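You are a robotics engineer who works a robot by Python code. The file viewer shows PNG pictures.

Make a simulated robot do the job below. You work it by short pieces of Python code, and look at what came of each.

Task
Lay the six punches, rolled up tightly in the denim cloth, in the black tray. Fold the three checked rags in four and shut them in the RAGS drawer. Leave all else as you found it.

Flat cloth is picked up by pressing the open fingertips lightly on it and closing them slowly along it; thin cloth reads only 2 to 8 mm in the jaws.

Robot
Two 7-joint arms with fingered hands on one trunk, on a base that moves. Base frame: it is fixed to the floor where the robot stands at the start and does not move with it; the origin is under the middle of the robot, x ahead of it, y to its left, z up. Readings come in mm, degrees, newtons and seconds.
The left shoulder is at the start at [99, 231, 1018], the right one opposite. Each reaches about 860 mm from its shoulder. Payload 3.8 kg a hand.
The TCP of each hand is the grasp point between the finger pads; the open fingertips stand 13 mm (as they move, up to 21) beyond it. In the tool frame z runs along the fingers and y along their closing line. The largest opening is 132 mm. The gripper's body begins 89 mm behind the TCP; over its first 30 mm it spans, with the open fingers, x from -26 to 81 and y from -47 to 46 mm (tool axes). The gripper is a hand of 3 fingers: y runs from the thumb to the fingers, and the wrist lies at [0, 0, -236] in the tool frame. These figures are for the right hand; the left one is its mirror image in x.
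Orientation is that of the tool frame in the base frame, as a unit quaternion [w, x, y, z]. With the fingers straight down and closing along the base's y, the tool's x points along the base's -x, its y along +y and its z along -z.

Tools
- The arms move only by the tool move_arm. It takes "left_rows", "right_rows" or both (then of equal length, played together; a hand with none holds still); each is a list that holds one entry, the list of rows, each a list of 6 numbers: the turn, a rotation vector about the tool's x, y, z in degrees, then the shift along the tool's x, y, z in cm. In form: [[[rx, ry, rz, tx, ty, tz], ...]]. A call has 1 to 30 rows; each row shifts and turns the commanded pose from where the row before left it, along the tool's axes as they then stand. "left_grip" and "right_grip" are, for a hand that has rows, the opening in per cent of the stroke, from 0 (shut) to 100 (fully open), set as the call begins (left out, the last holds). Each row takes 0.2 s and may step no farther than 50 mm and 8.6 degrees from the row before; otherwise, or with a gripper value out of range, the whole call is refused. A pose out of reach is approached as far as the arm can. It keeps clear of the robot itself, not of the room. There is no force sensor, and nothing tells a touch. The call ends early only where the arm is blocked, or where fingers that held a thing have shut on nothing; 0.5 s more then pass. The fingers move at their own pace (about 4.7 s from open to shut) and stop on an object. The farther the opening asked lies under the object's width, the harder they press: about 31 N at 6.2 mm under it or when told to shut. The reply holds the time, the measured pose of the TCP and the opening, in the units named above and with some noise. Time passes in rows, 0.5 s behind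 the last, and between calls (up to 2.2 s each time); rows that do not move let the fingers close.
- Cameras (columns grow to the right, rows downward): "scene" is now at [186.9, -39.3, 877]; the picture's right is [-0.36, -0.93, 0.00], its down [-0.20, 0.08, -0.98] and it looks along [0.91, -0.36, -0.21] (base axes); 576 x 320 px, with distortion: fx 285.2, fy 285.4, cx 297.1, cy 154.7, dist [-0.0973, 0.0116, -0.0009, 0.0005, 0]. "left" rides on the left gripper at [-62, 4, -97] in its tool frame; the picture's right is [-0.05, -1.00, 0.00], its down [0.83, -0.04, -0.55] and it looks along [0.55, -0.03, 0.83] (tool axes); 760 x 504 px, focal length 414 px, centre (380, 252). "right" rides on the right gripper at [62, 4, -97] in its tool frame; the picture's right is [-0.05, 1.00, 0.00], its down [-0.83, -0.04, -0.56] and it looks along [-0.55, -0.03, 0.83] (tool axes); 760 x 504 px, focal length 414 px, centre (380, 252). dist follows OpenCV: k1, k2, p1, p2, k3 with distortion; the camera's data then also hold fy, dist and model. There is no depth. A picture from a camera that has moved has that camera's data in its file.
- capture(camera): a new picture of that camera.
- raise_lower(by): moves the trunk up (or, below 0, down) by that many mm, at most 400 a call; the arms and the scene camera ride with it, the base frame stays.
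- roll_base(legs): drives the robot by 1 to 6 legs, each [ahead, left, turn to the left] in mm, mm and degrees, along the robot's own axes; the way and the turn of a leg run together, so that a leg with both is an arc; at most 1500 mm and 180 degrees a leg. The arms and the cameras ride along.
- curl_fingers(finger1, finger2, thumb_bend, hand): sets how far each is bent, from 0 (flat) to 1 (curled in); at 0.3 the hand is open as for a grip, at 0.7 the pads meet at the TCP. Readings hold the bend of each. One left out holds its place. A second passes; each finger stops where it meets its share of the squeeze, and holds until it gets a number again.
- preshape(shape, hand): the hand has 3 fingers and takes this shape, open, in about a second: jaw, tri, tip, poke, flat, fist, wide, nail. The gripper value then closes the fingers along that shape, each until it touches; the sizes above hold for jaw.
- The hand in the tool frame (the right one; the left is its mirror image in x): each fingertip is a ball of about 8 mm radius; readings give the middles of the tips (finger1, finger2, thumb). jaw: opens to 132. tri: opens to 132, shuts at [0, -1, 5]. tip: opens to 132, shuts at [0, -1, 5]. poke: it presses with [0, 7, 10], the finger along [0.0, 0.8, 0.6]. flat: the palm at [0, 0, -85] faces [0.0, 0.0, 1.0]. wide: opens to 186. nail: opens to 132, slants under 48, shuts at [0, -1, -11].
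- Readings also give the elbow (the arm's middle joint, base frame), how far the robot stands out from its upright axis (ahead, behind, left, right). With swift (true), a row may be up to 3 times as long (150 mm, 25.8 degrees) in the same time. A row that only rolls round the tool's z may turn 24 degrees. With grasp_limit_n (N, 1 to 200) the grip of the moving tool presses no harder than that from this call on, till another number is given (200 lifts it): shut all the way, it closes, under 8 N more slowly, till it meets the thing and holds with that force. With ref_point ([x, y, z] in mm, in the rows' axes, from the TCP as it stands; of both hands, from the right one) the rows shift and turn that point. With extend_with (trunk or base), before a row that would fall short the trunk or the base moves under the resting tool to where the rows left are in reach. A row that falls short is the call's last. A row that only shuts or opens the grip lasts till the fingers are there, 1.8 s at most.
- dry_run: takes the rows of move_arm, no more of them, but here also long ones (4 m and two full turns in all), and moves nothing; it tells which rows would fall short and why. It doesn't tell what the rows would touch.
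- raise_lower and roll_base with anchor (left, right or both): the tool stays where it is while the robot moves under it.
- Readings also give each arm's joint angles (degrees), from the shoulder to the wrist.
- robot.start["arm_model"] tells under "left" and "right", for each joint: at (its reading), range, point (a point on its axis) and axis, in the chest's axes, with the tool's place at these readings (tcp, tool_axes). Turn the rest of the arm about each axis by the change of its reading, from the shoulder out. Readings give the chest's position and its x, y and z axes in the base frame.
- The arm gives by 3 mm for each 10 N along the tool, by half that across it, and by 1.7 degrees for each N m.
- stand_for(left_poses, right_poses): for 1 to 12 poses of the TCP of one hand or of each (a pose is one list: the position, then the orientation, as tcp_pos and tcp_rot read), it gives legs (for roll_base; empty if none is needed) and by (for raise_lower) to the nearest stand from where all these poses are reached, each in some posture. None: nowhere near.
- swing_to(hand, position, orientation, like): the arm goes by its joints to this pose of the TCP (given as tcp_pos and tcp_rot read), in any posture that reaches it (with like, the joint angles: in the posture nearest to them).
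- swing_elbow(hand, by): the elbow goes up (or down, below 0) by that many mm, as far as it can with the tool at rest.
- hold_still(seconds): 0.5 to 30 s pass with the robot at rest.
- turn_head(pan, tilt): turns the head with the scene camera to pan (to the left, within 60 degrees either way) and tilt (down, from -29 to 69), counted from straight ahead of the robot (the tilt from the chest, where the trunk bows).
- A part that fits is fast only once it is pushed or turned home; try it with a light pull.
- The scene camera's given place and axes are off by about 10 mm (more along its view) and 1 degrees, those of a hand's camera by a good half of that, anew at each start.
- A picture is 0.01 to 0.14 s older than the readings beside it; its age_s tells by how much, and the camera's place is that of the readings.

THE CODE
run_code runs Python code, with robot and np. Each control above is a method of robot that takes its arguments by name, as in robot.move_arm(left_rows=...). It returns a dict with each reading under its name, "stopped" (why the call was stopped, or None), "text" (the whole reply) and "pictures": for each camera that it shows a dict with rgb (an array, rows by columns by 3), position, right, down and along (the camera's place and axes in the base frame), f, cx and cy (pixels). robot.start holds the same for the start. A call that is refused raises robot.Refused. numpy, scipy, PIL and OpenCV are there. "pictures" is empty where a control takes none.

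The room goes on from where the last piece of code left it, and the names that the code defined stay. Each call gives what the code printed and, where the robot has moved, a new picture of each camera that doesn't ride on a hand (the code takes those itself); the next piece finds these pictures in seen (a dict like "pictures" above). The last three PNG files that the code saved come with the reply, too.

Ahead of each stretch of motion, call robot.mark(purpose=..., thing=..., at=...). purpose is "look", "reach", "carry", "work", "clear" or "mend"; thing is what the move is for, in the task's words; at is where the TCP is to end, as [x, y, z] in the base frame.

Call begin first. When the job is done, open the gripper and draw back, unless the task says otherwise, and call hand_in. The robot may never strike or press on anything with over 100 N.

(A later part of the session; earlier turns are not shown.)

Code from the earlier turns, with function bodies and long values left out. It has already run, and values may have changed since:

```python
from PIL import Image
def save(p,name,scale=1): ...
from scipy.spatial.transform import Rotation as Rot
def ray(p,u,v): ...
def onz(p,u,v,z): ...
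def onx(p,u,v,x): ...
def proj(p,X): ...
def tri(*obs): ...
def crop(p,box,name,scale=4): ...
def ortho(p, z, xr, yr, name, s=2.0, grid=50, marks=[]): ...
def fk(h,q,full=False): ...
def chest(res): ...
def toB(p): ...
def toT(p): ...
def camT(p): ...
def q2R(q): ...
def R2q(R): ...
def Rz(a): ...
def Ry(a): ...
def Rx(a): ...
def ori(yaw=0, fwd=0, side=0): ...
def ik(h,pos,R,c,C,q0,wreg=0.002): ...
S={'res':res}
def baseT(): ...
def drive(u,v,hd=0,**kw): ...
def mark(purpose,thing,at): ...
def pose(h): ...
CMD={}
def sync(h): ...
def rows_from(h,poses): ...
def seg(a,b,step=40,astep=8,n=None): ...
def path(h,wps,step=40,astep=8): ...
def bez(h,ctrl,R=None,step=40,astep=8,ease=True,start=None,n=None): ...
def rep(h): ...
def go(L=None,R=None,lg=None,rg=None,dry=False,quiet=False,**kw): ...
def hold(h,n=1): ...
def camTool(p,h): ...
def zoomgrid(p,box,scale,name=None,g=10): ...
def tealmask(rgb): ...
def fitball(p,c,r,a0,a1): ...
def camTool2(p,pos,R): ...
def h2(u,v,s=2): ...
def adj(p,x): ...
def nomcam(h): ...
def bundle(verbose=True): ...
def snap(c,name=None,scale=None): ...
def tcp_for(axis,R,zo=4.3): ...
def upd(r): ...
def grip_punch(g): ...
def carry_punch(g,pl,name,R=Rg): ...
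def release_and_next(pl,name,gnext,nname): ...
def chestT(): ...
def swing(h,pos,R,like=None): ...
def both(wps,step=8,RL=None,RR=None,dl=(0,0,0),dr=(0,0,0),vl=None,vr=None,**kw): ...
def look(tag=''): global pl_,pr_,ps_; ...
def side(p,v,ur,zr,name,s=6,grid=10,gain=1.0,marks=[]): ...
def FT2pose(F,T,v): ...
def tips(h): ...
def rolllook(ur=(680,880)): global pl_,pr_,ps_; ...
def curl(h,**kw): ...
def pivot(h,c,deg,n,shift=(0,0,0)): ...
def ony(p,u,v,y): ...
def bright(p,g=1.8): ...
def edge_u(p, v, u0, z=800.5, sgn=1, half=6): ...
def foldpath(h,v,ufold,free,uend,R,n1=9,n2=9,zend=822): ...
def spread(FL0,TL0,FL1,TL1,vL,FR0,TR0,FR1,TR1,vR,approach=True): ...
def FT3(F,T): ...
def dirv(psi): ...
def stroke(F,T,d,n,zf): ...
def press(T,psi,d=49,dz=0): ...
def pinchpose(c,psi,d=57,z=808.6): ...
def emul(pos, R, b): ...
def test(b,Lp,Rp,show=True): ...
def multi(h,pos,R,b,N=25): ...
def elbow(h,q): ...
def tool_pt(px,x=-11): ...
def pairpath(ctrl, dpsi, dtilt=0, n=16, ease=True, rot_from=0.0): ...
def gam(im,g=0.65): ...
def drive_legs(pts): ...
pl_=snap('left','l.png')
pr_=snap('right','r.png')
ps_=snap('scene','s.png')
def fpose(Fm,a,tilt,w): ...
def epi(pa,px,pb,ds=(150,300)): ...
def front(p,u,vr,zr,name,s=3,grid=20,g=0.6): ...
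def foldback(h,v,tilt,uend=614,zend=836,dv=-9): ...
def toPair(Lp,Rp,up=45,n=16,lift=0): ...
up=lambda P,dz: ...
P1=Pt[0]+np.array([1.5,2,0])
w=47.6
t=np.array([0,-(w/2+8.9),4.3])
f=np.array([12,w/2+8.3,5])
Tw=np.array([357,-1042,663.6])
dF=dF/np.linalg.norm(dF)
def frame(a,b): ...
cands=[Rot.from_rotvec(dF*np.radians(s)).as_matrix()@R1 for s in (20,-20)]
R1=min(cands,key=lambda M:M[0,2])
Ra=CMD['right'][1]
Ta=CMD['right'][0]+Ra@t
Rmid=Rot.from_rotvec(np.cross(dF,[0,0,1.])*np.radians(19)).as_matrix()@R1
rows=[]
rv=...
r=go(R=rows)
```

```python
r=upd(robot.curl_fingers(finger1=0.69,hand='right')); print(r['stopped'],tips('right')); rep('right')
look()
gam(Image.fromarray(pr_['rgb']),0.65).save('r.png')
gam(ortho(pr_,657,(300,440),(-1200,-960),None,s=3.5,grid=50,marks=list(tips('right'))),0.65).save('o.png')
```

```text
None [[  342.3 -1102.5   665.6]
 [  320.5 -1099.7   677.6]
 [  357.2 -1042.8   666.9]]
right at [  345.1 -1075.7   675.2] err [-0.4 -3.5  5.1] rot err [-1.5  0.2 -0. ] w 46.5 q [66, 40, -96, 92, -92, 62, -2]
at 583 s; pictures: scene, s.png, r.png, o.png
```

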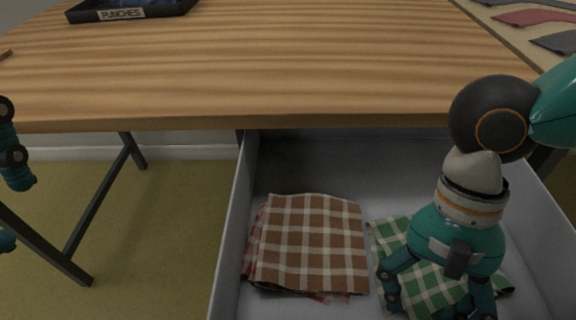

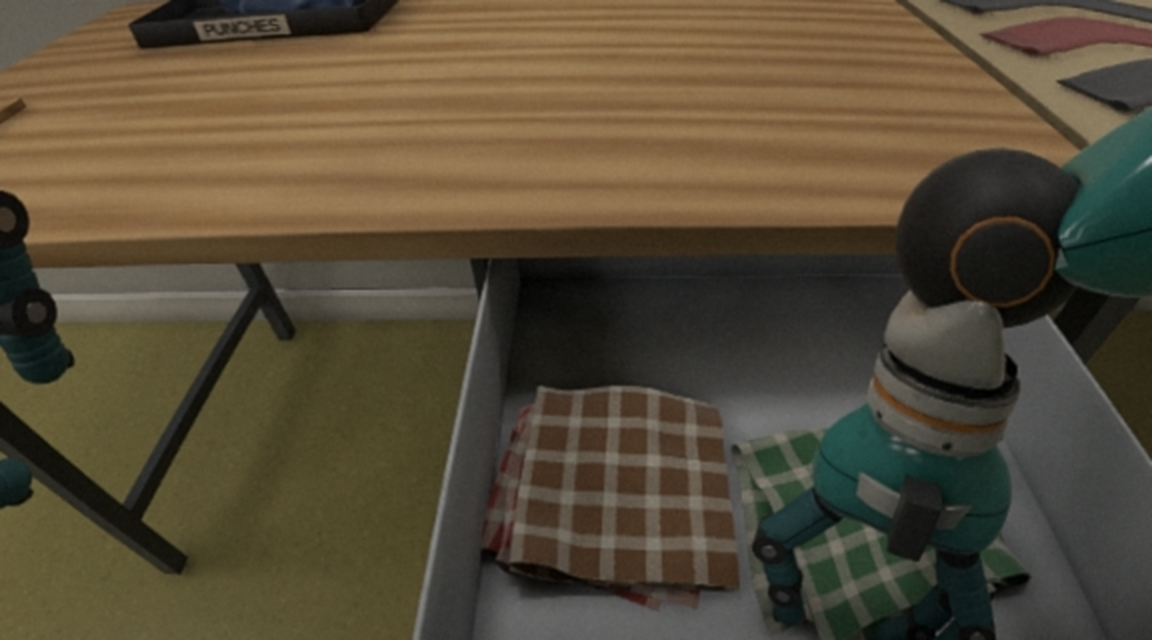

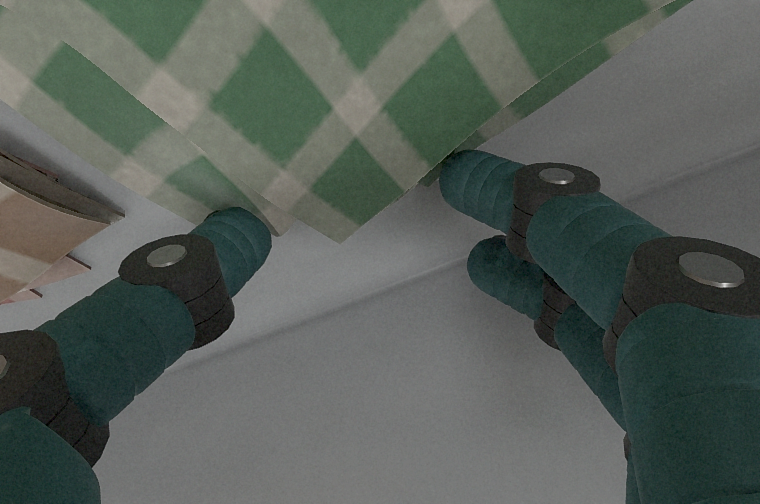

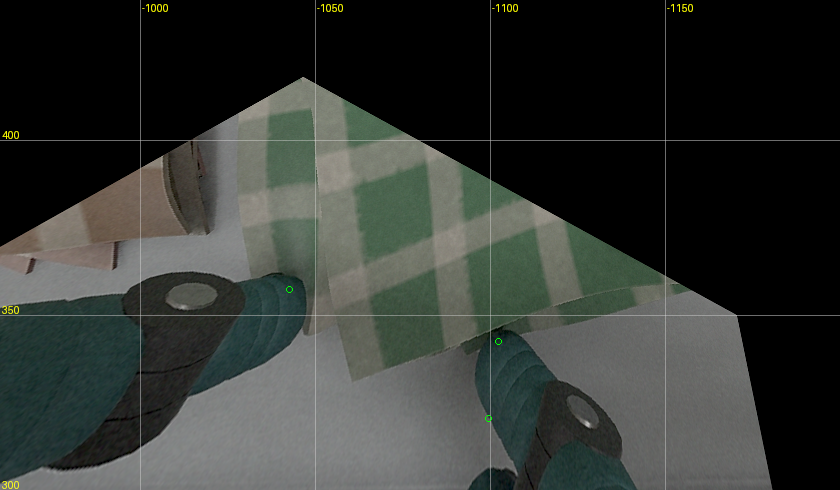

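```python
R2=Rz(4.5)@R1; P2=Tw+np.array([0,0,1.6])-R2@t
print(np.round(P2+R2@f,1))
r=go(R=seg(CMD['right'],(P2,R2),n=2)+[(P2,R2)]*3); print(r['stopped'],tips('right'))
look()
gam(Image.fromarray(pr_['rgb']),0.65).save('r.png')
gam(ortho(pr_,657,(300,440),(-1200,-960),None,s=3.5,grid=50,marks=list(tips('right'))),0.65).save('o.png')
```

```text
[  346.6 -1107.1   665.5]
right at [  347.5 -1074.6   675.3] err [-0.4 -1.5  3.6] rot err [-0.3  0.1  0.1] w 29.9 q [67, 40, -96, 91, -92, 63, -7]
None [[  352.9 -1084.9   665. ]
 [  324.9 -1100.4   677.2]
 [  356.9 -1040.6   667.7]]
at 585 s; pictures: scene, s.png, r.png, o.png
```

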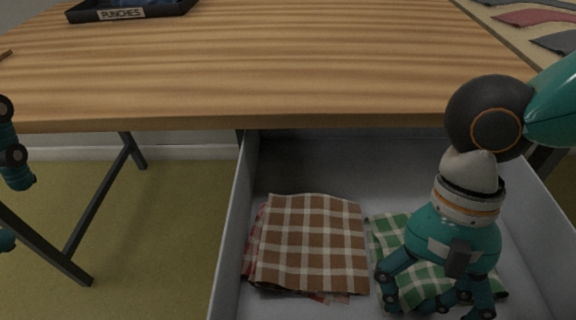

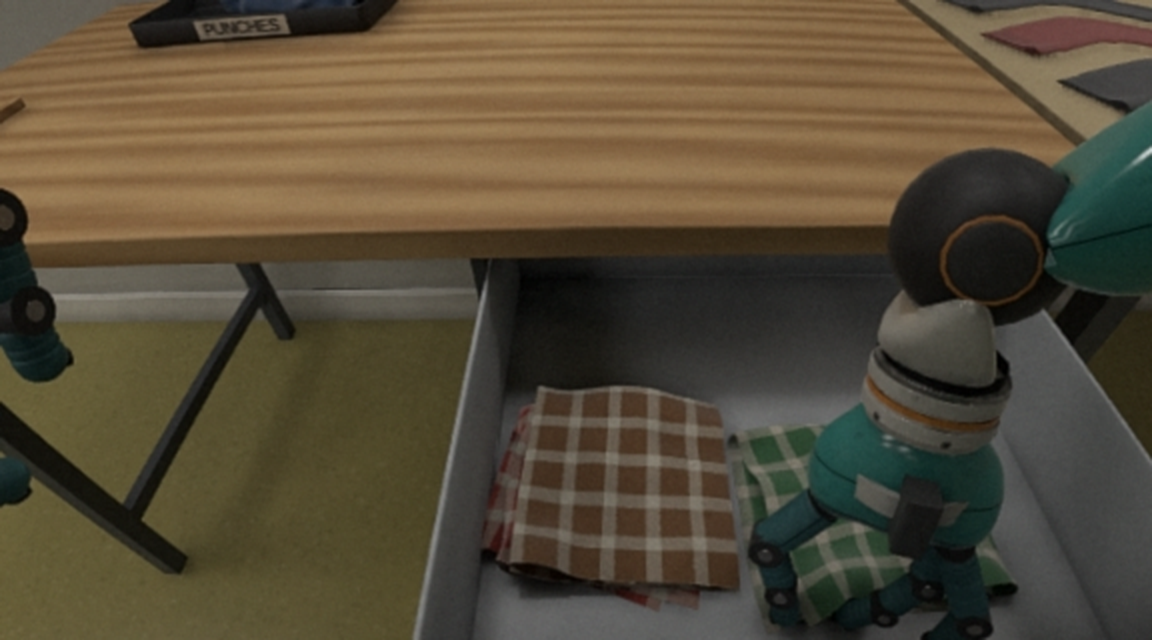

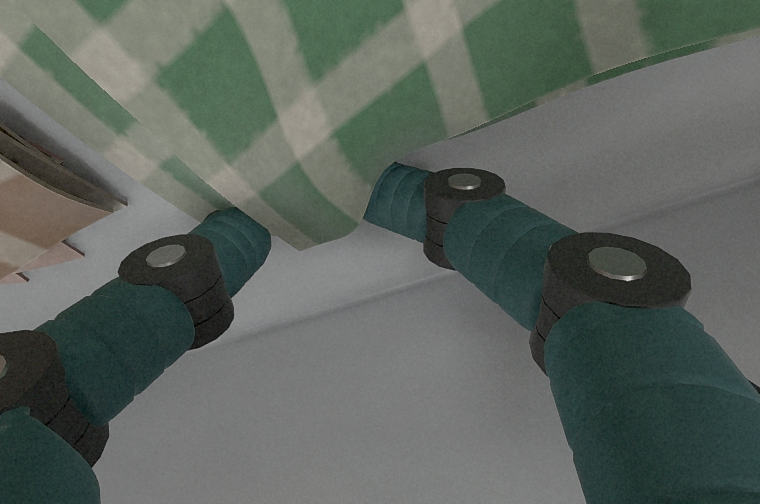

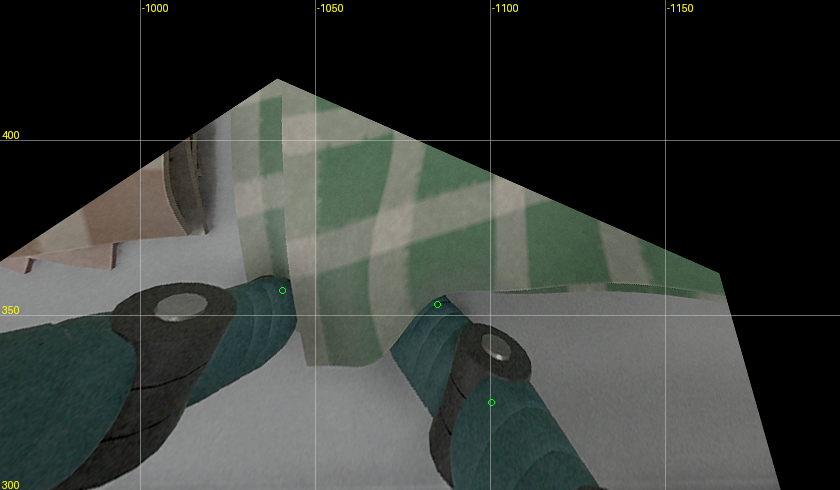

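```python
mark('clear','green checked rag',(345,-1075,790))
p0=CMD['right'][0]
R=[(p0+np.array([-1,0,4]),R2),(p0+np.array([-4,-2,10]),R2)]
R+=bez('right',[p0+np.array([-7,-4,30]),(350,-1085,790)],ori(170,-5),n=7,start=R[-1])
for p,Rm in R[1::2]: print(np.round(p),'kn',np.round(p+Rm@np.array([-23,65,-45])),'plate',np.round(p+Rm@np.array([-48,12,-89])))
r=go(R=R); print(r['stopped'])
look()
gam(Image.fromarray(pr_['rgb']),0.65).save('r.png')
gam(ortho(pr_,657,(300,520),(-1240,-940),None,s=3,grid=50),0.65).save('o.png')
```

```text
[  344. -1075.   682.] kn [  318. -1131.   737.] plate [  328. -1074.   782.]
[  343. -1077.   707.] kn [  316. -1134.   761.] plate [  321. -1077.   807.]
[  346. -1081.   746.] kn [  317. -1139.   797.] plate [  315. -1082.   843.]
[  349. -1084.   780.] kn [  319. -1144.   828.] plate [  310. -1087.   874.]
right at [  349.2 -1085.3   791.2] err [-0.8 -0.3  1.2] rot err [ 0.  -0.2 -0.2] w 23.1 q [79, 53, -96, 121, -106, 66, 8]
None
at 587 s; pictures: scene, s.png, r.png, o.png
```

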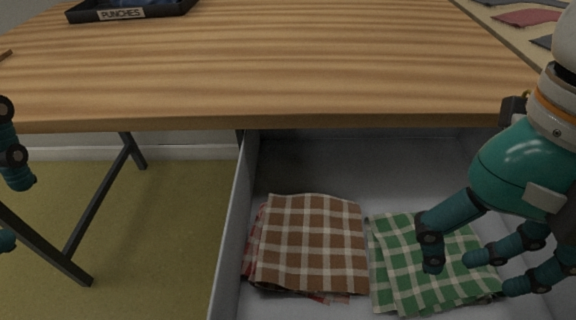

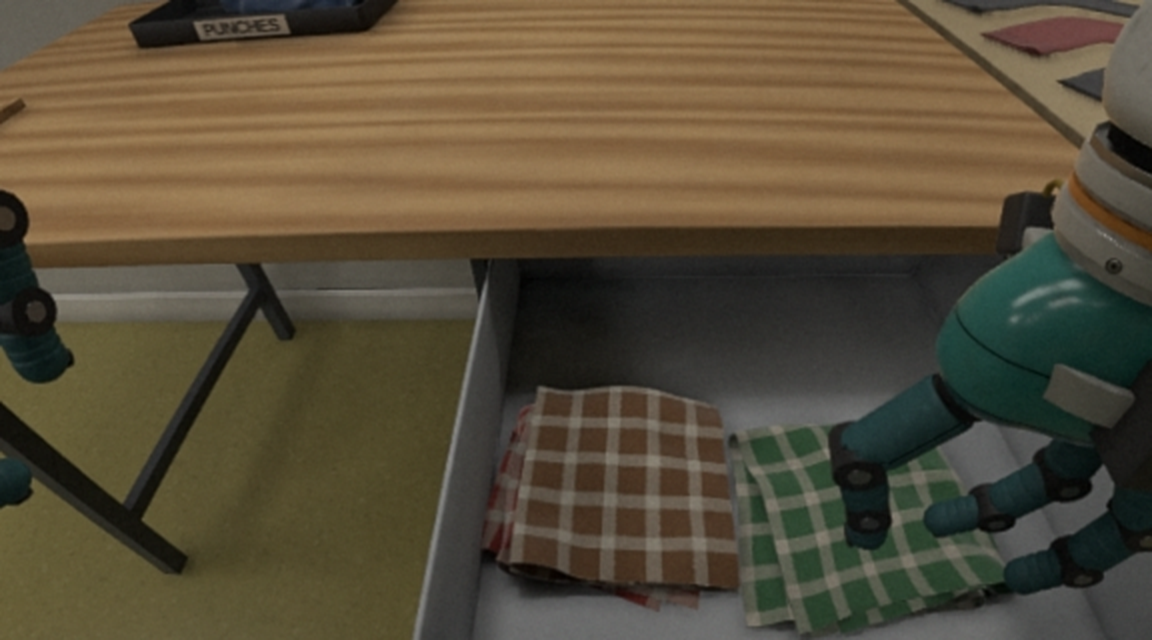

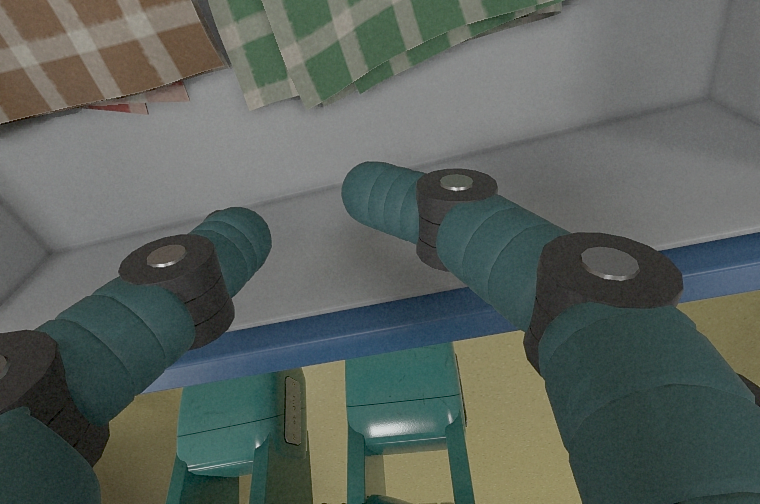

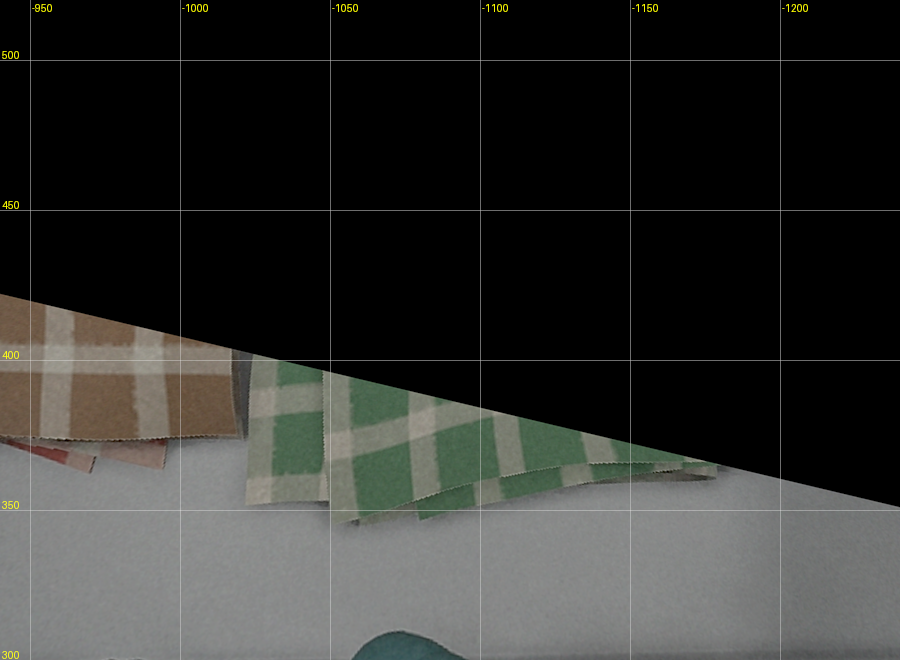

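```python
mark('reach','RAGS drawer',(205,-1068,655))
drive_legs([(-110,-941,0)])
print(np.round(CMD['right'][0]))
look()
```

```text
base [-113.9 -941.9   -0.4] None
[  190. -1088.   790.]
at 589 s; pictures: scene, l.png, r.png, s.png
```

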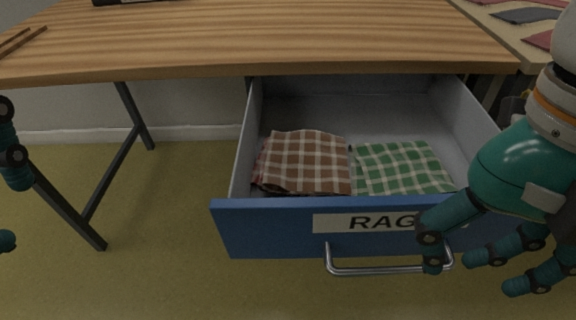

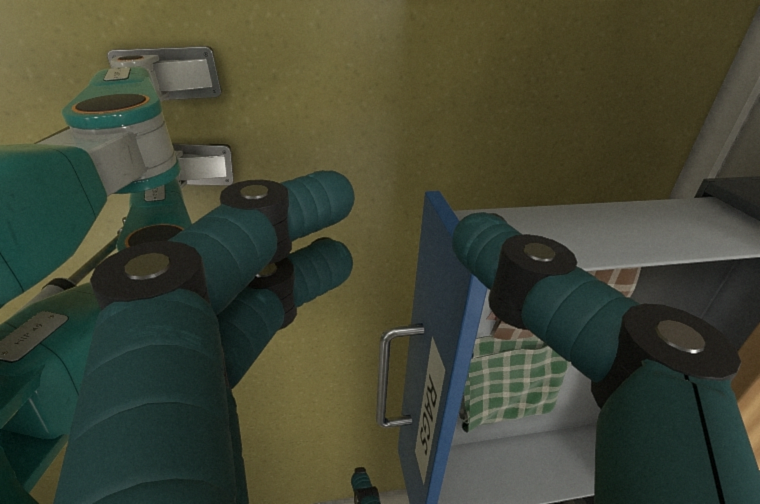

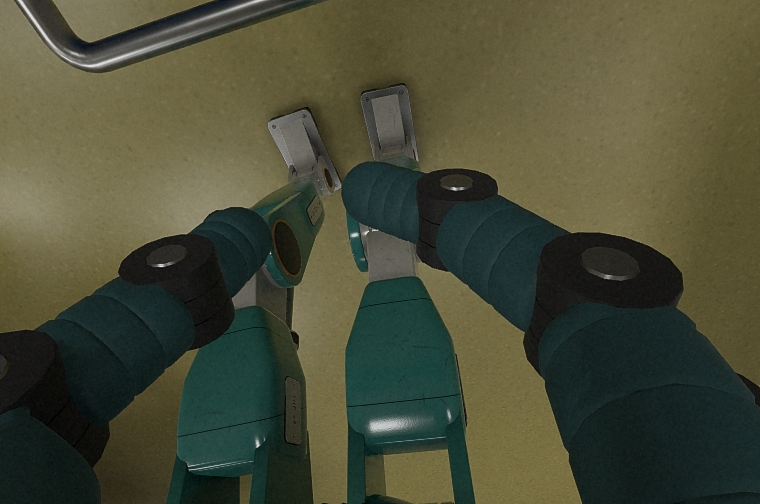

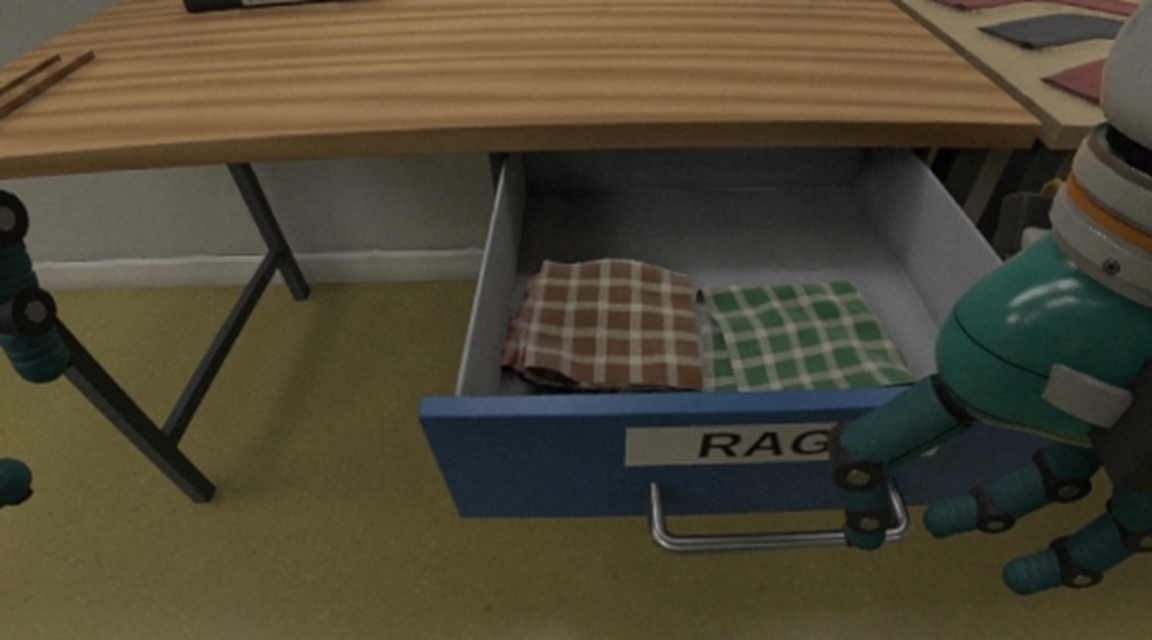

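```python
print(tri((ps_,664/2,541/2),(pl_,385,336),(pr_,88,57)))
print(onz(pr_,200,28,683),onz(pr_,290,2,683),onz(ps_,780/2,541/2,683),onz(pl_,382,380,683))
Rs=ori(180,32); off=Rs@np.array([27,0,-20]); print(np.round(Rs,2),off)
vb=-1030; zb=683
Pa=np.array([238-22,vb,zb])-off; Pe=np.array([535,vb,zb])-off
R=bez('right',[(170,-1060,740),Pa+np.array([-25,0,10]),Pa],Rs,n=12)
for p,Rm in R[1::2]: print(np.round(p),'cam',np.round(p+Rm@np.array([83,4,-88])),'tip',np.round(p+Rm@np.array([20,8,10])),'kn',np.round(p+Rm@np.array([23,45,-45])))
go(R=R+seg(R[-1],(Pe+[6,0,0],Rs),n=10),dry=True)
```

```text
(array([ 239.1, -975.9,  679.4]), [0.8, 1.1, 1.6])
[  236.1 -1029.4   683. ] [  235.8 -1068.1   683. ] [  236.2 -1049.    683. ] [  238.7 -1041.    683. ]
[[ 0.8 -0.   0.5]
 [-0.  -1.   0. ]
 [ 0.5 -0.  -0.8]] [12.3 -0.  31.3]
[  185. -1080.   775.] cam [  267. -1097.   862.] tip [  203. -1091.   765.] kn [  200. -1128.   820.]
[  180. -1068.   750.] cam [  253. -1082.   846.] tip [  200. -1078.   742.] kn [  192. -1115.   797.]
[  179. -1054.   720.] cam [  238. -1065.   825.] tip [  200. -1064.   715.] kn [  186. -1101.   769.]
[  183. -1042.   689.] cam [  228. -1050.   801.] tip [  204. -1051.   687.] kn [  185. -1088.   739.]
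[  191. -1033.   664.] cam [  224. -1038.   781.] tip [  213. -1042.   665.] kn [  190. -1078.   715.]
[  204. -1030.   652.] cam [  227. -1034.   770.] tip [  226. -1038.   654.] kn [  199. -1075.   702.]
every row is in reach
right fingertips at the last pose, as now bent (base frame): [[426.0, -1083.0, 655.0], [402.0, -1113.0, 643.0], [420.0, -1046.0, 649.0]]
at 589 s; pictures: scene
```

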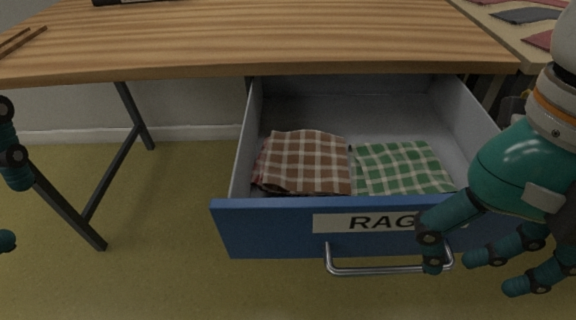

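```python
zb=681
Pa=np.array([238-16,vb,zb])-off; Pe=np.array([535,vb,zb])-off
R=bez('right',[(170,-1060,740),Pa+np.array([-32,0,10]),Pa],Rs,n=12)
r=go(R=R,rg=4); print(r['stopped'])
if not r['stopped']:
    mark('work','RAGS drawer',Pe)
    R=seg(CMD['right'],(Pa+[18,0,0],Rs),n=3)
    R+=bez('right',[Pe+[-14,0,0]],Rs,n=20,start=R[-1])
    r=go(R=R); print(r['stopped'],tips('right'))
look()
```

```text
right at [  210.5 -1030.1   651.5] err [ 0.8 -0.1  1.8] rot err [ 0.2 -0.4 -0.2] w 3.9 q [75, 21, -127, 108, -164, 73, 51]
None
right at [  504.3 -1027.    648.1] err [-4.4  3.  -1.6] rot err [ 0.3 -0.3 -0.5] w 4.4 q [77, 10, -123, 39, -113, 26, -7]
None [[  516.8 -1037.4   650.6]
 [  497.8 -1036.8   637.9]
 [  507.2 -1016.3   644.6]]
at 597 s; pictures: scene, l.png, r.png, s.png
```

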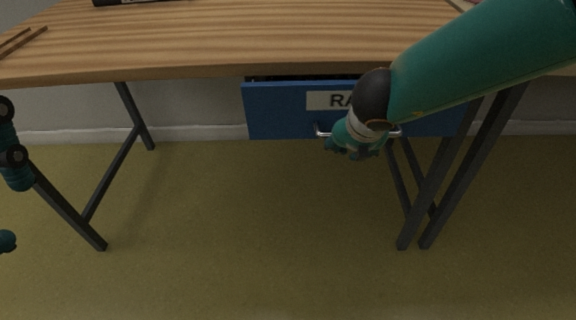

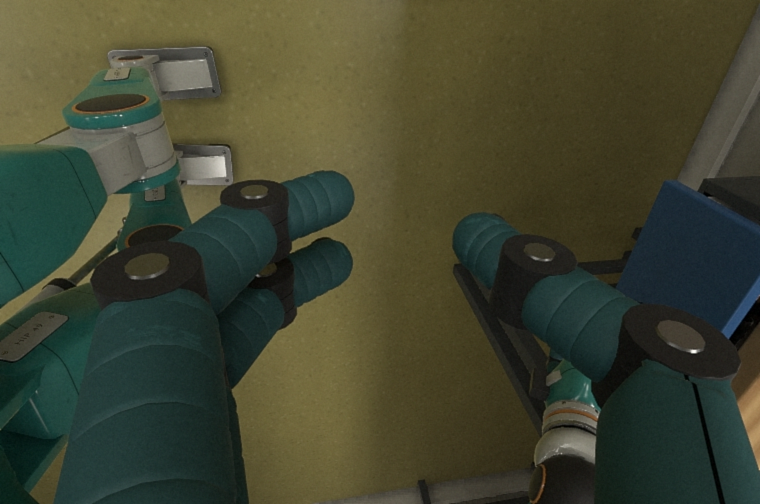

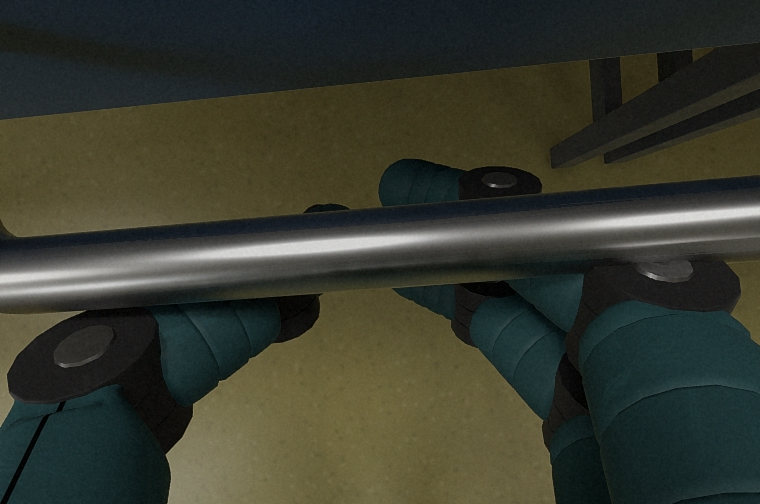

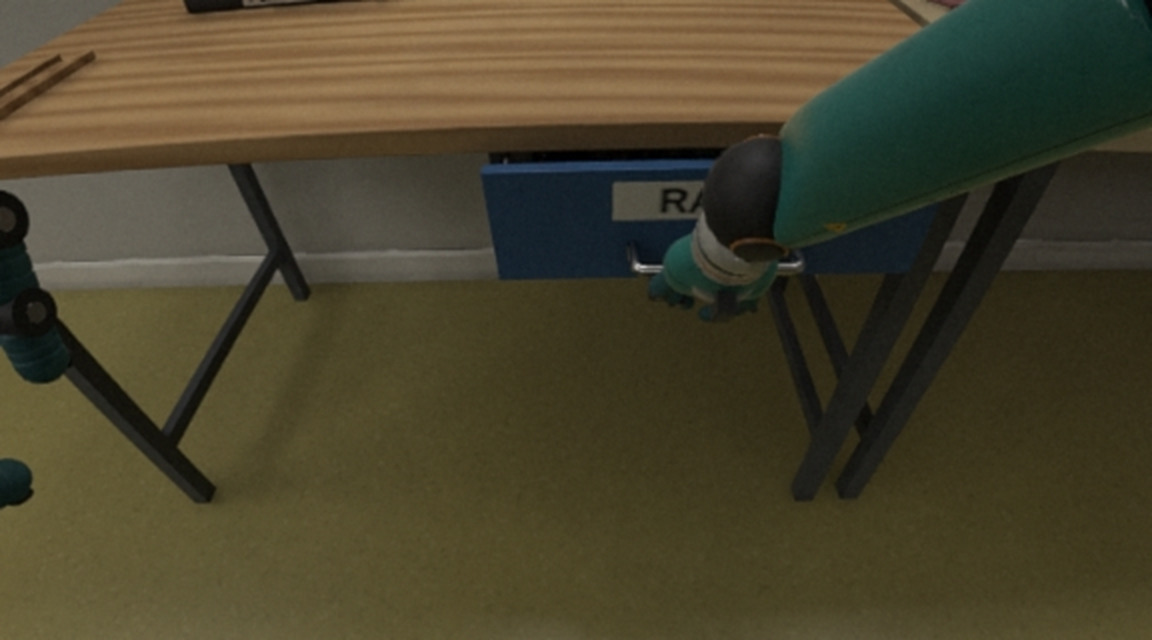

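```python
print('bar',onz(pr_,380,250,681),onz(ps_,650/2,268/2,681))
print('front bottom corner', [np.round(onz(pl_,666,181,z)) for z in (640,650)], np.round(ony(pl_,666,181,-832)), 'back',np.round(ony(pl_,677,182,-832)),'housing',np.round(ony(pl_,706,180,-832)),np.round(ony(pl_,698,190,-832)))
gam(Image.fromarray(pl_['rgb']).crop((600,140,760,400)).resize((640,1040),Image.LANCZOS),0.6).save('o.png')
p,Rm=pose('right'); print(np.round(p+Rm@np.array([83,4,-88])),np.round(p+Rm@np.array([83,4,-119])))
```

```text
bar [  504.3 -1032.2   681. ] [ 505.  -985.9  681. ]
front bottom corner [array([ 544., -828.,  640.]), array([ 534., -823.,  650.])] [ 554. -832.  631.] back [ 565. -832.  635.] housing [ 604. -832.  633.] [ 572. -832.  656.]
[  527. -1032.   767.] [  511. -1032.   793.]
at 597 s; pictures: o.png
```

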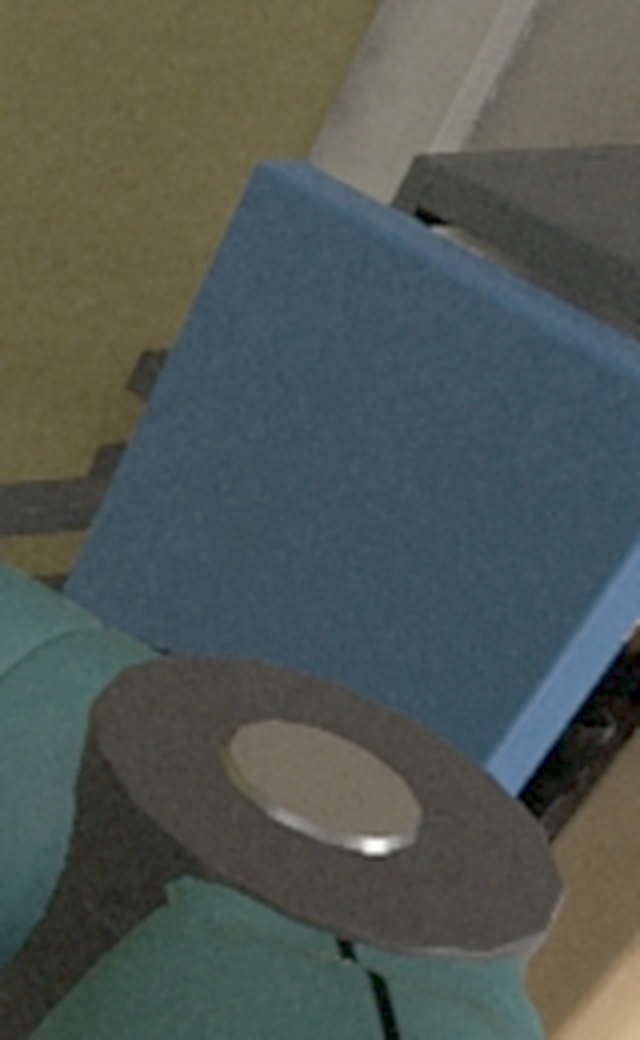

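```python
pb=np.array([507,vb,681.]); pc,Rc=CMD['right']; loc=Rc.T@(pb+[4.4,0,1.6]-pc); print(loc)
R3=ori(180,37)
def bp(ub_,R_): return (np.array([ub_+4.4,vb,682.6])-R_@loc,R_)
R=[bp(507+(531-507)*k/6,ori(180,32+5*k/6)) for k in range(1,7)]
print(np.round(R[-1][0]+R3@np.array([85,4,-88])))
go(R=R+[bp(541,R3)],dry=True)
r=go(R=R); print(r['stopped'])
look()
print('bar',onz(ps_,650/2,268/2,681))
gam(Image.fromarray(pl_['rgb']).crop((600,140,760,400)).resize((640,1040),Image.LANCZOS),0.6).save('o.png')
```

```text
[ 19.7  -0.  -26.4]
[  551. -1034.   771.]
right hand would fall short: row 7 (row 7: the arm is stretched; short by 5.0 mm and 0.0 degrees; the last pose is in reach with the trunk moved by -50.0 mm; with extend_with the robot looks for a place from which the rows are in reach)
right fingertips at the last pose, as now bent (base frame): [[441.0, -1095.0, 654.0], [422.0, -1093.0, 639.0], [433.0, -1073.0, 647.0]]
right at [  531.8 -1026.3   647.9] err [-3.7  3.7 -1.7] rot err [ 0.2 -0.3 -1. ] w 4.9 q [71, 3, -122, 22, -110, 23, -16]
None
bar [ 505.  -985.8  681. ]
at 599 s; pictures: scene, r.png, s.png, o.png
```

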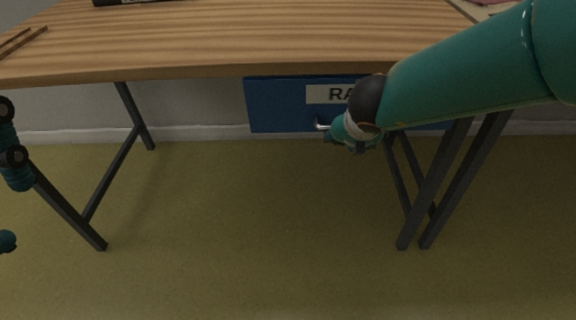

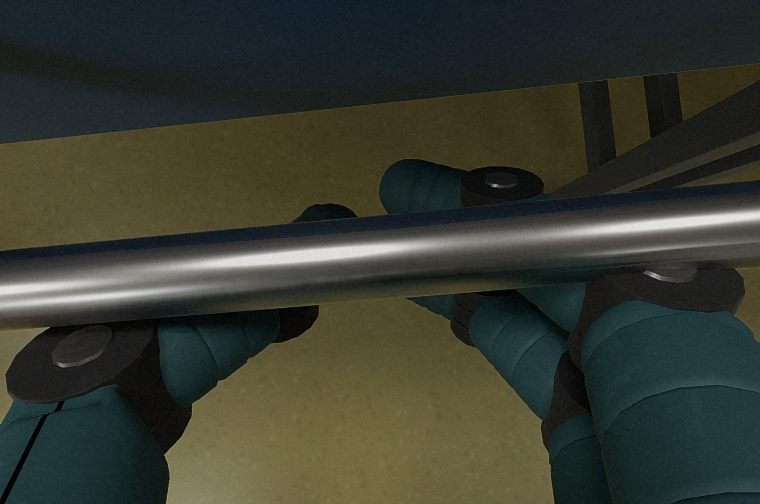

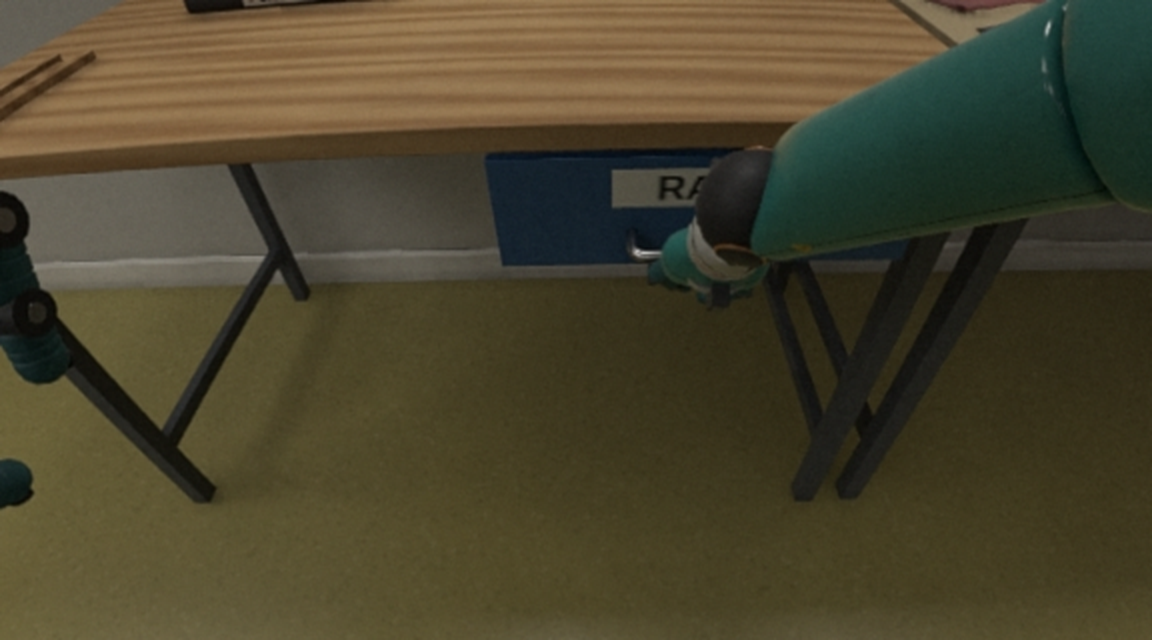

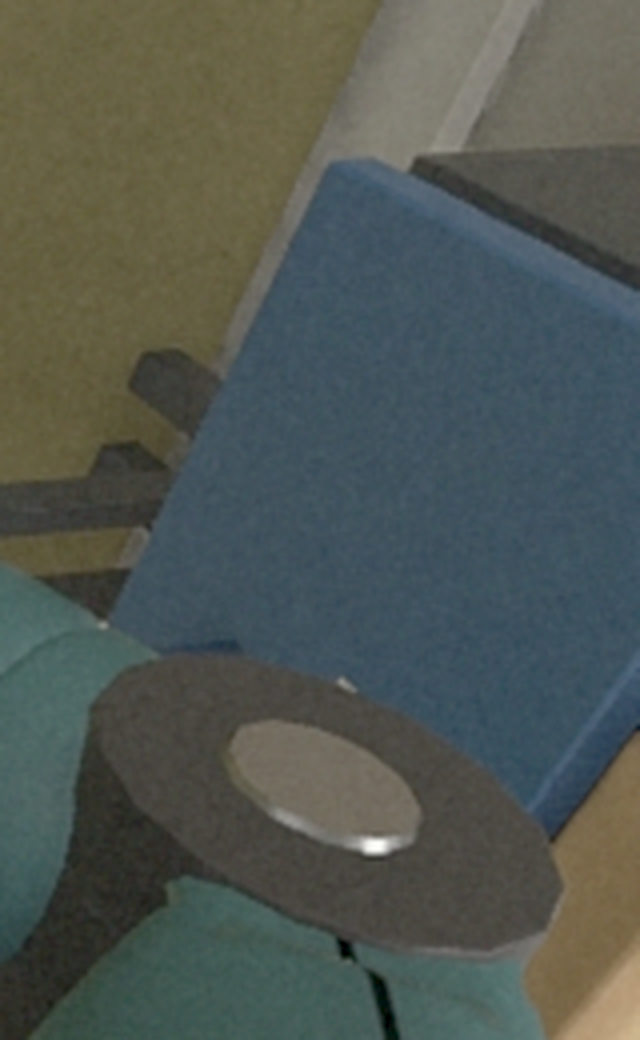

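```python
R=[bp(531+2*k,R3) for k in range(1,4)]
r=go(R=R,extend_with='trunk'); print(r['stopped'],[l for l in r['text'].split('\n') if 'trunk' in l])
look()
gam(Image.fromarray(pl_['rgb']).crop((600,140,760,400)).resize((640,1040),Image.LANCZOS),0.6).save('o.png')
```

```text
right at [  536.7 -1027.2   647.7] err [-4.9  2.8 -1.9] rot err [ 0.2 -0.3 -1. ] w 3.9 q [68, 0, -113, 11, -105, 23, -31]
None ['trunk travel left (down, up): [-482.0, 0.0]']
at 600 s; pictures: scene, r.png, s.png, o.png
```

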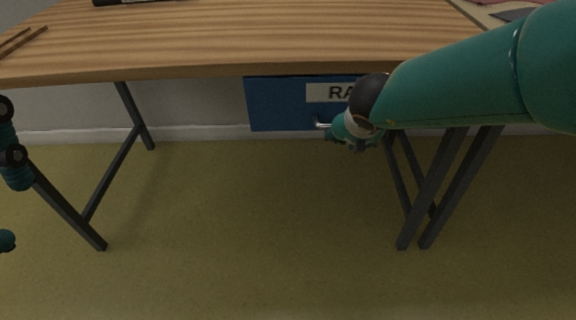

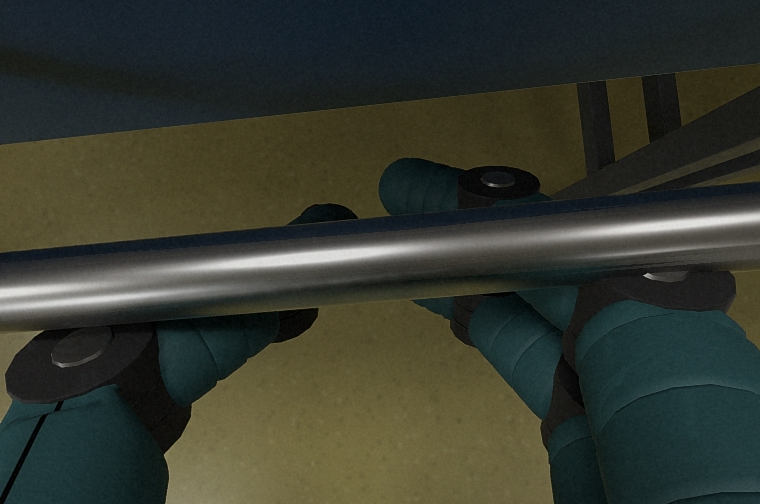

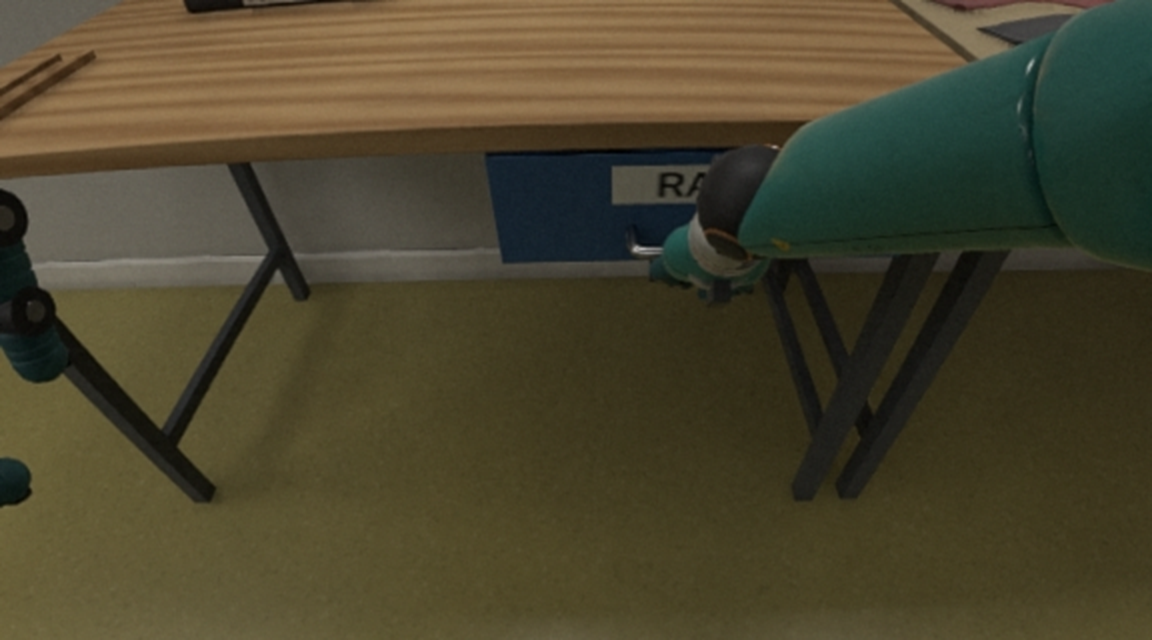

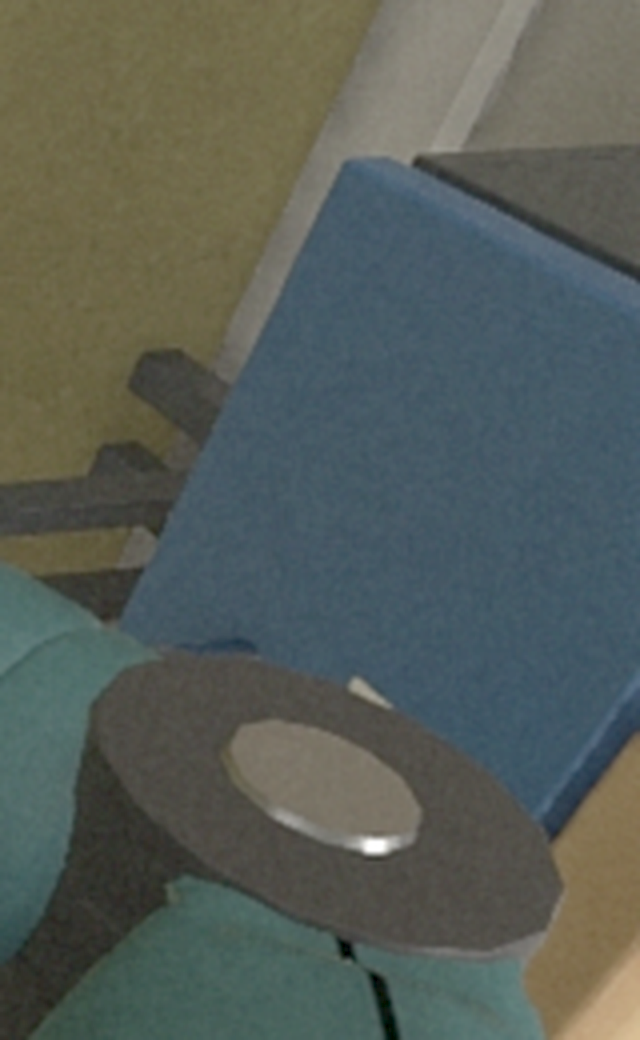

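```python
old=pl_
R=[bp(537+2*k,R3) for k in range(1,3)]
r=go(R=R,extend_with='trunk'); print(r['stopped'],[l for l in r['text'].split('\n') if 'trunk' in l])
look()
print(np.round(old['position']),np.round(pl_['position']))
gam(Image.fromarray(pl_['rgb']).crop((600,140,760,400)).resize((640,1040),Image.LANCZOS),0.6).save('o.png')
```

```text
NOTE moved under the tool (ahead, left, up): [0.0, 0.0, -50.0]
right at [  539.5 -1029.9   645.2] err [-6.1  0.1 -4.4] rot err [ 0.5 -0.3 -0.7] w 4.4 q [94, 22, -121, 60, -137, 35, 17]
None ['trunk travel left (down, up): [-432.0, 50.0]']
[ 167. -659.  987.] [ 160. -659.  891.]
at 604 s; pictures: scene, r.png, s.png, o.png
```

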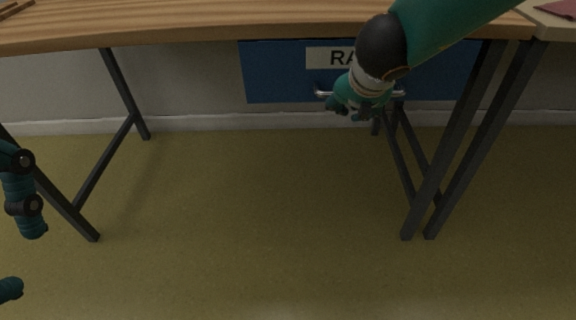

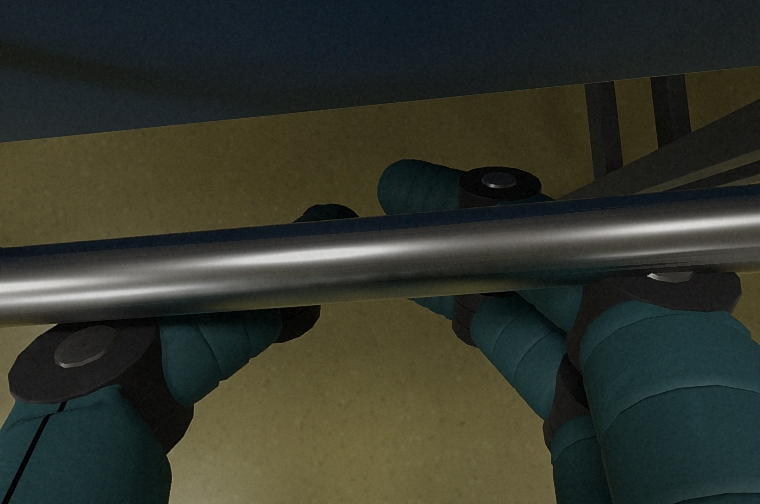

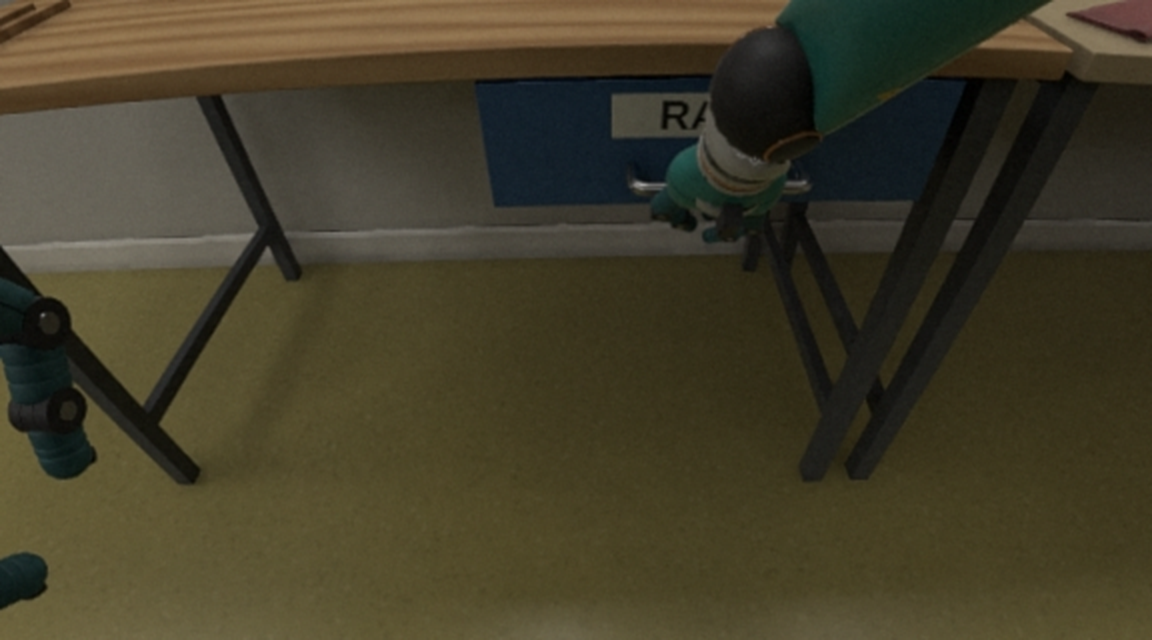

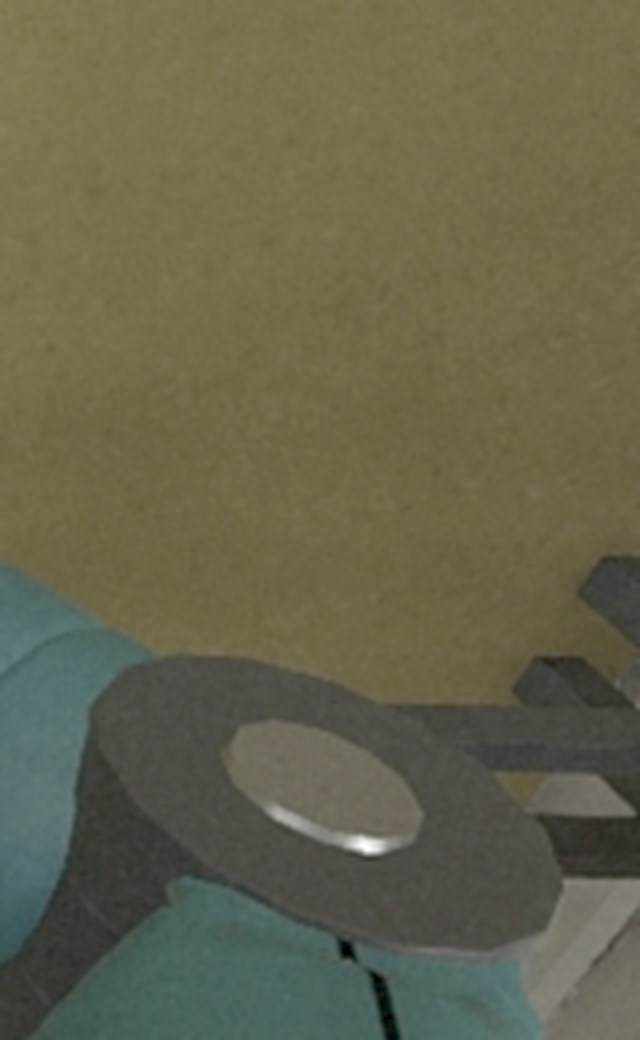

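```python
sync('left')
mark('clear','RAGS drawer',(280,-1170,780))
R=seg(CMD['right'],(CMD['right'][0]+np.array([-22,0,-2]),R3),n=2)
R+=bez('right',[(430,-1040,660),(280,-1170,780)],ori(130,15),n=14,start=R[-1])
go(R=R,dry=True)
r=go(R=R[:2],quiet=True)
r=go(R=R[2:],L=[CMD['left']]*14,rg=110,lg=110); print(r['stopped'])
mark('look','RAGS drawer and black tray',(280,-1170,780))
upd(robot.turn_head(pan=0,tilt=20))
look()
```

```text
every row is in reach
right fingertips at the last pose, as now bent (base frame): [[151.0, -1209.0, 777.0], [137.0, -1189.0, 772.0], [160.0, -1187.0, 780.0]]
left at [ 171.2 -723.1  790.4] err [ 1.2 -0.3  0.4] rot err [-0.  -0.   0.1] w 110.0 q [124, 65, -139, 144, -122, 45, 107]
right at [  280.  -1170.    781.6] err [-0.  -0.   1.6] rot err [ 0.1 -0.2  0.2] w 108.9 q [103, 73, -113, 133, -128, 56, 55]
None
at 610 s; pictures: scene, l.png, r.png, s.png
```

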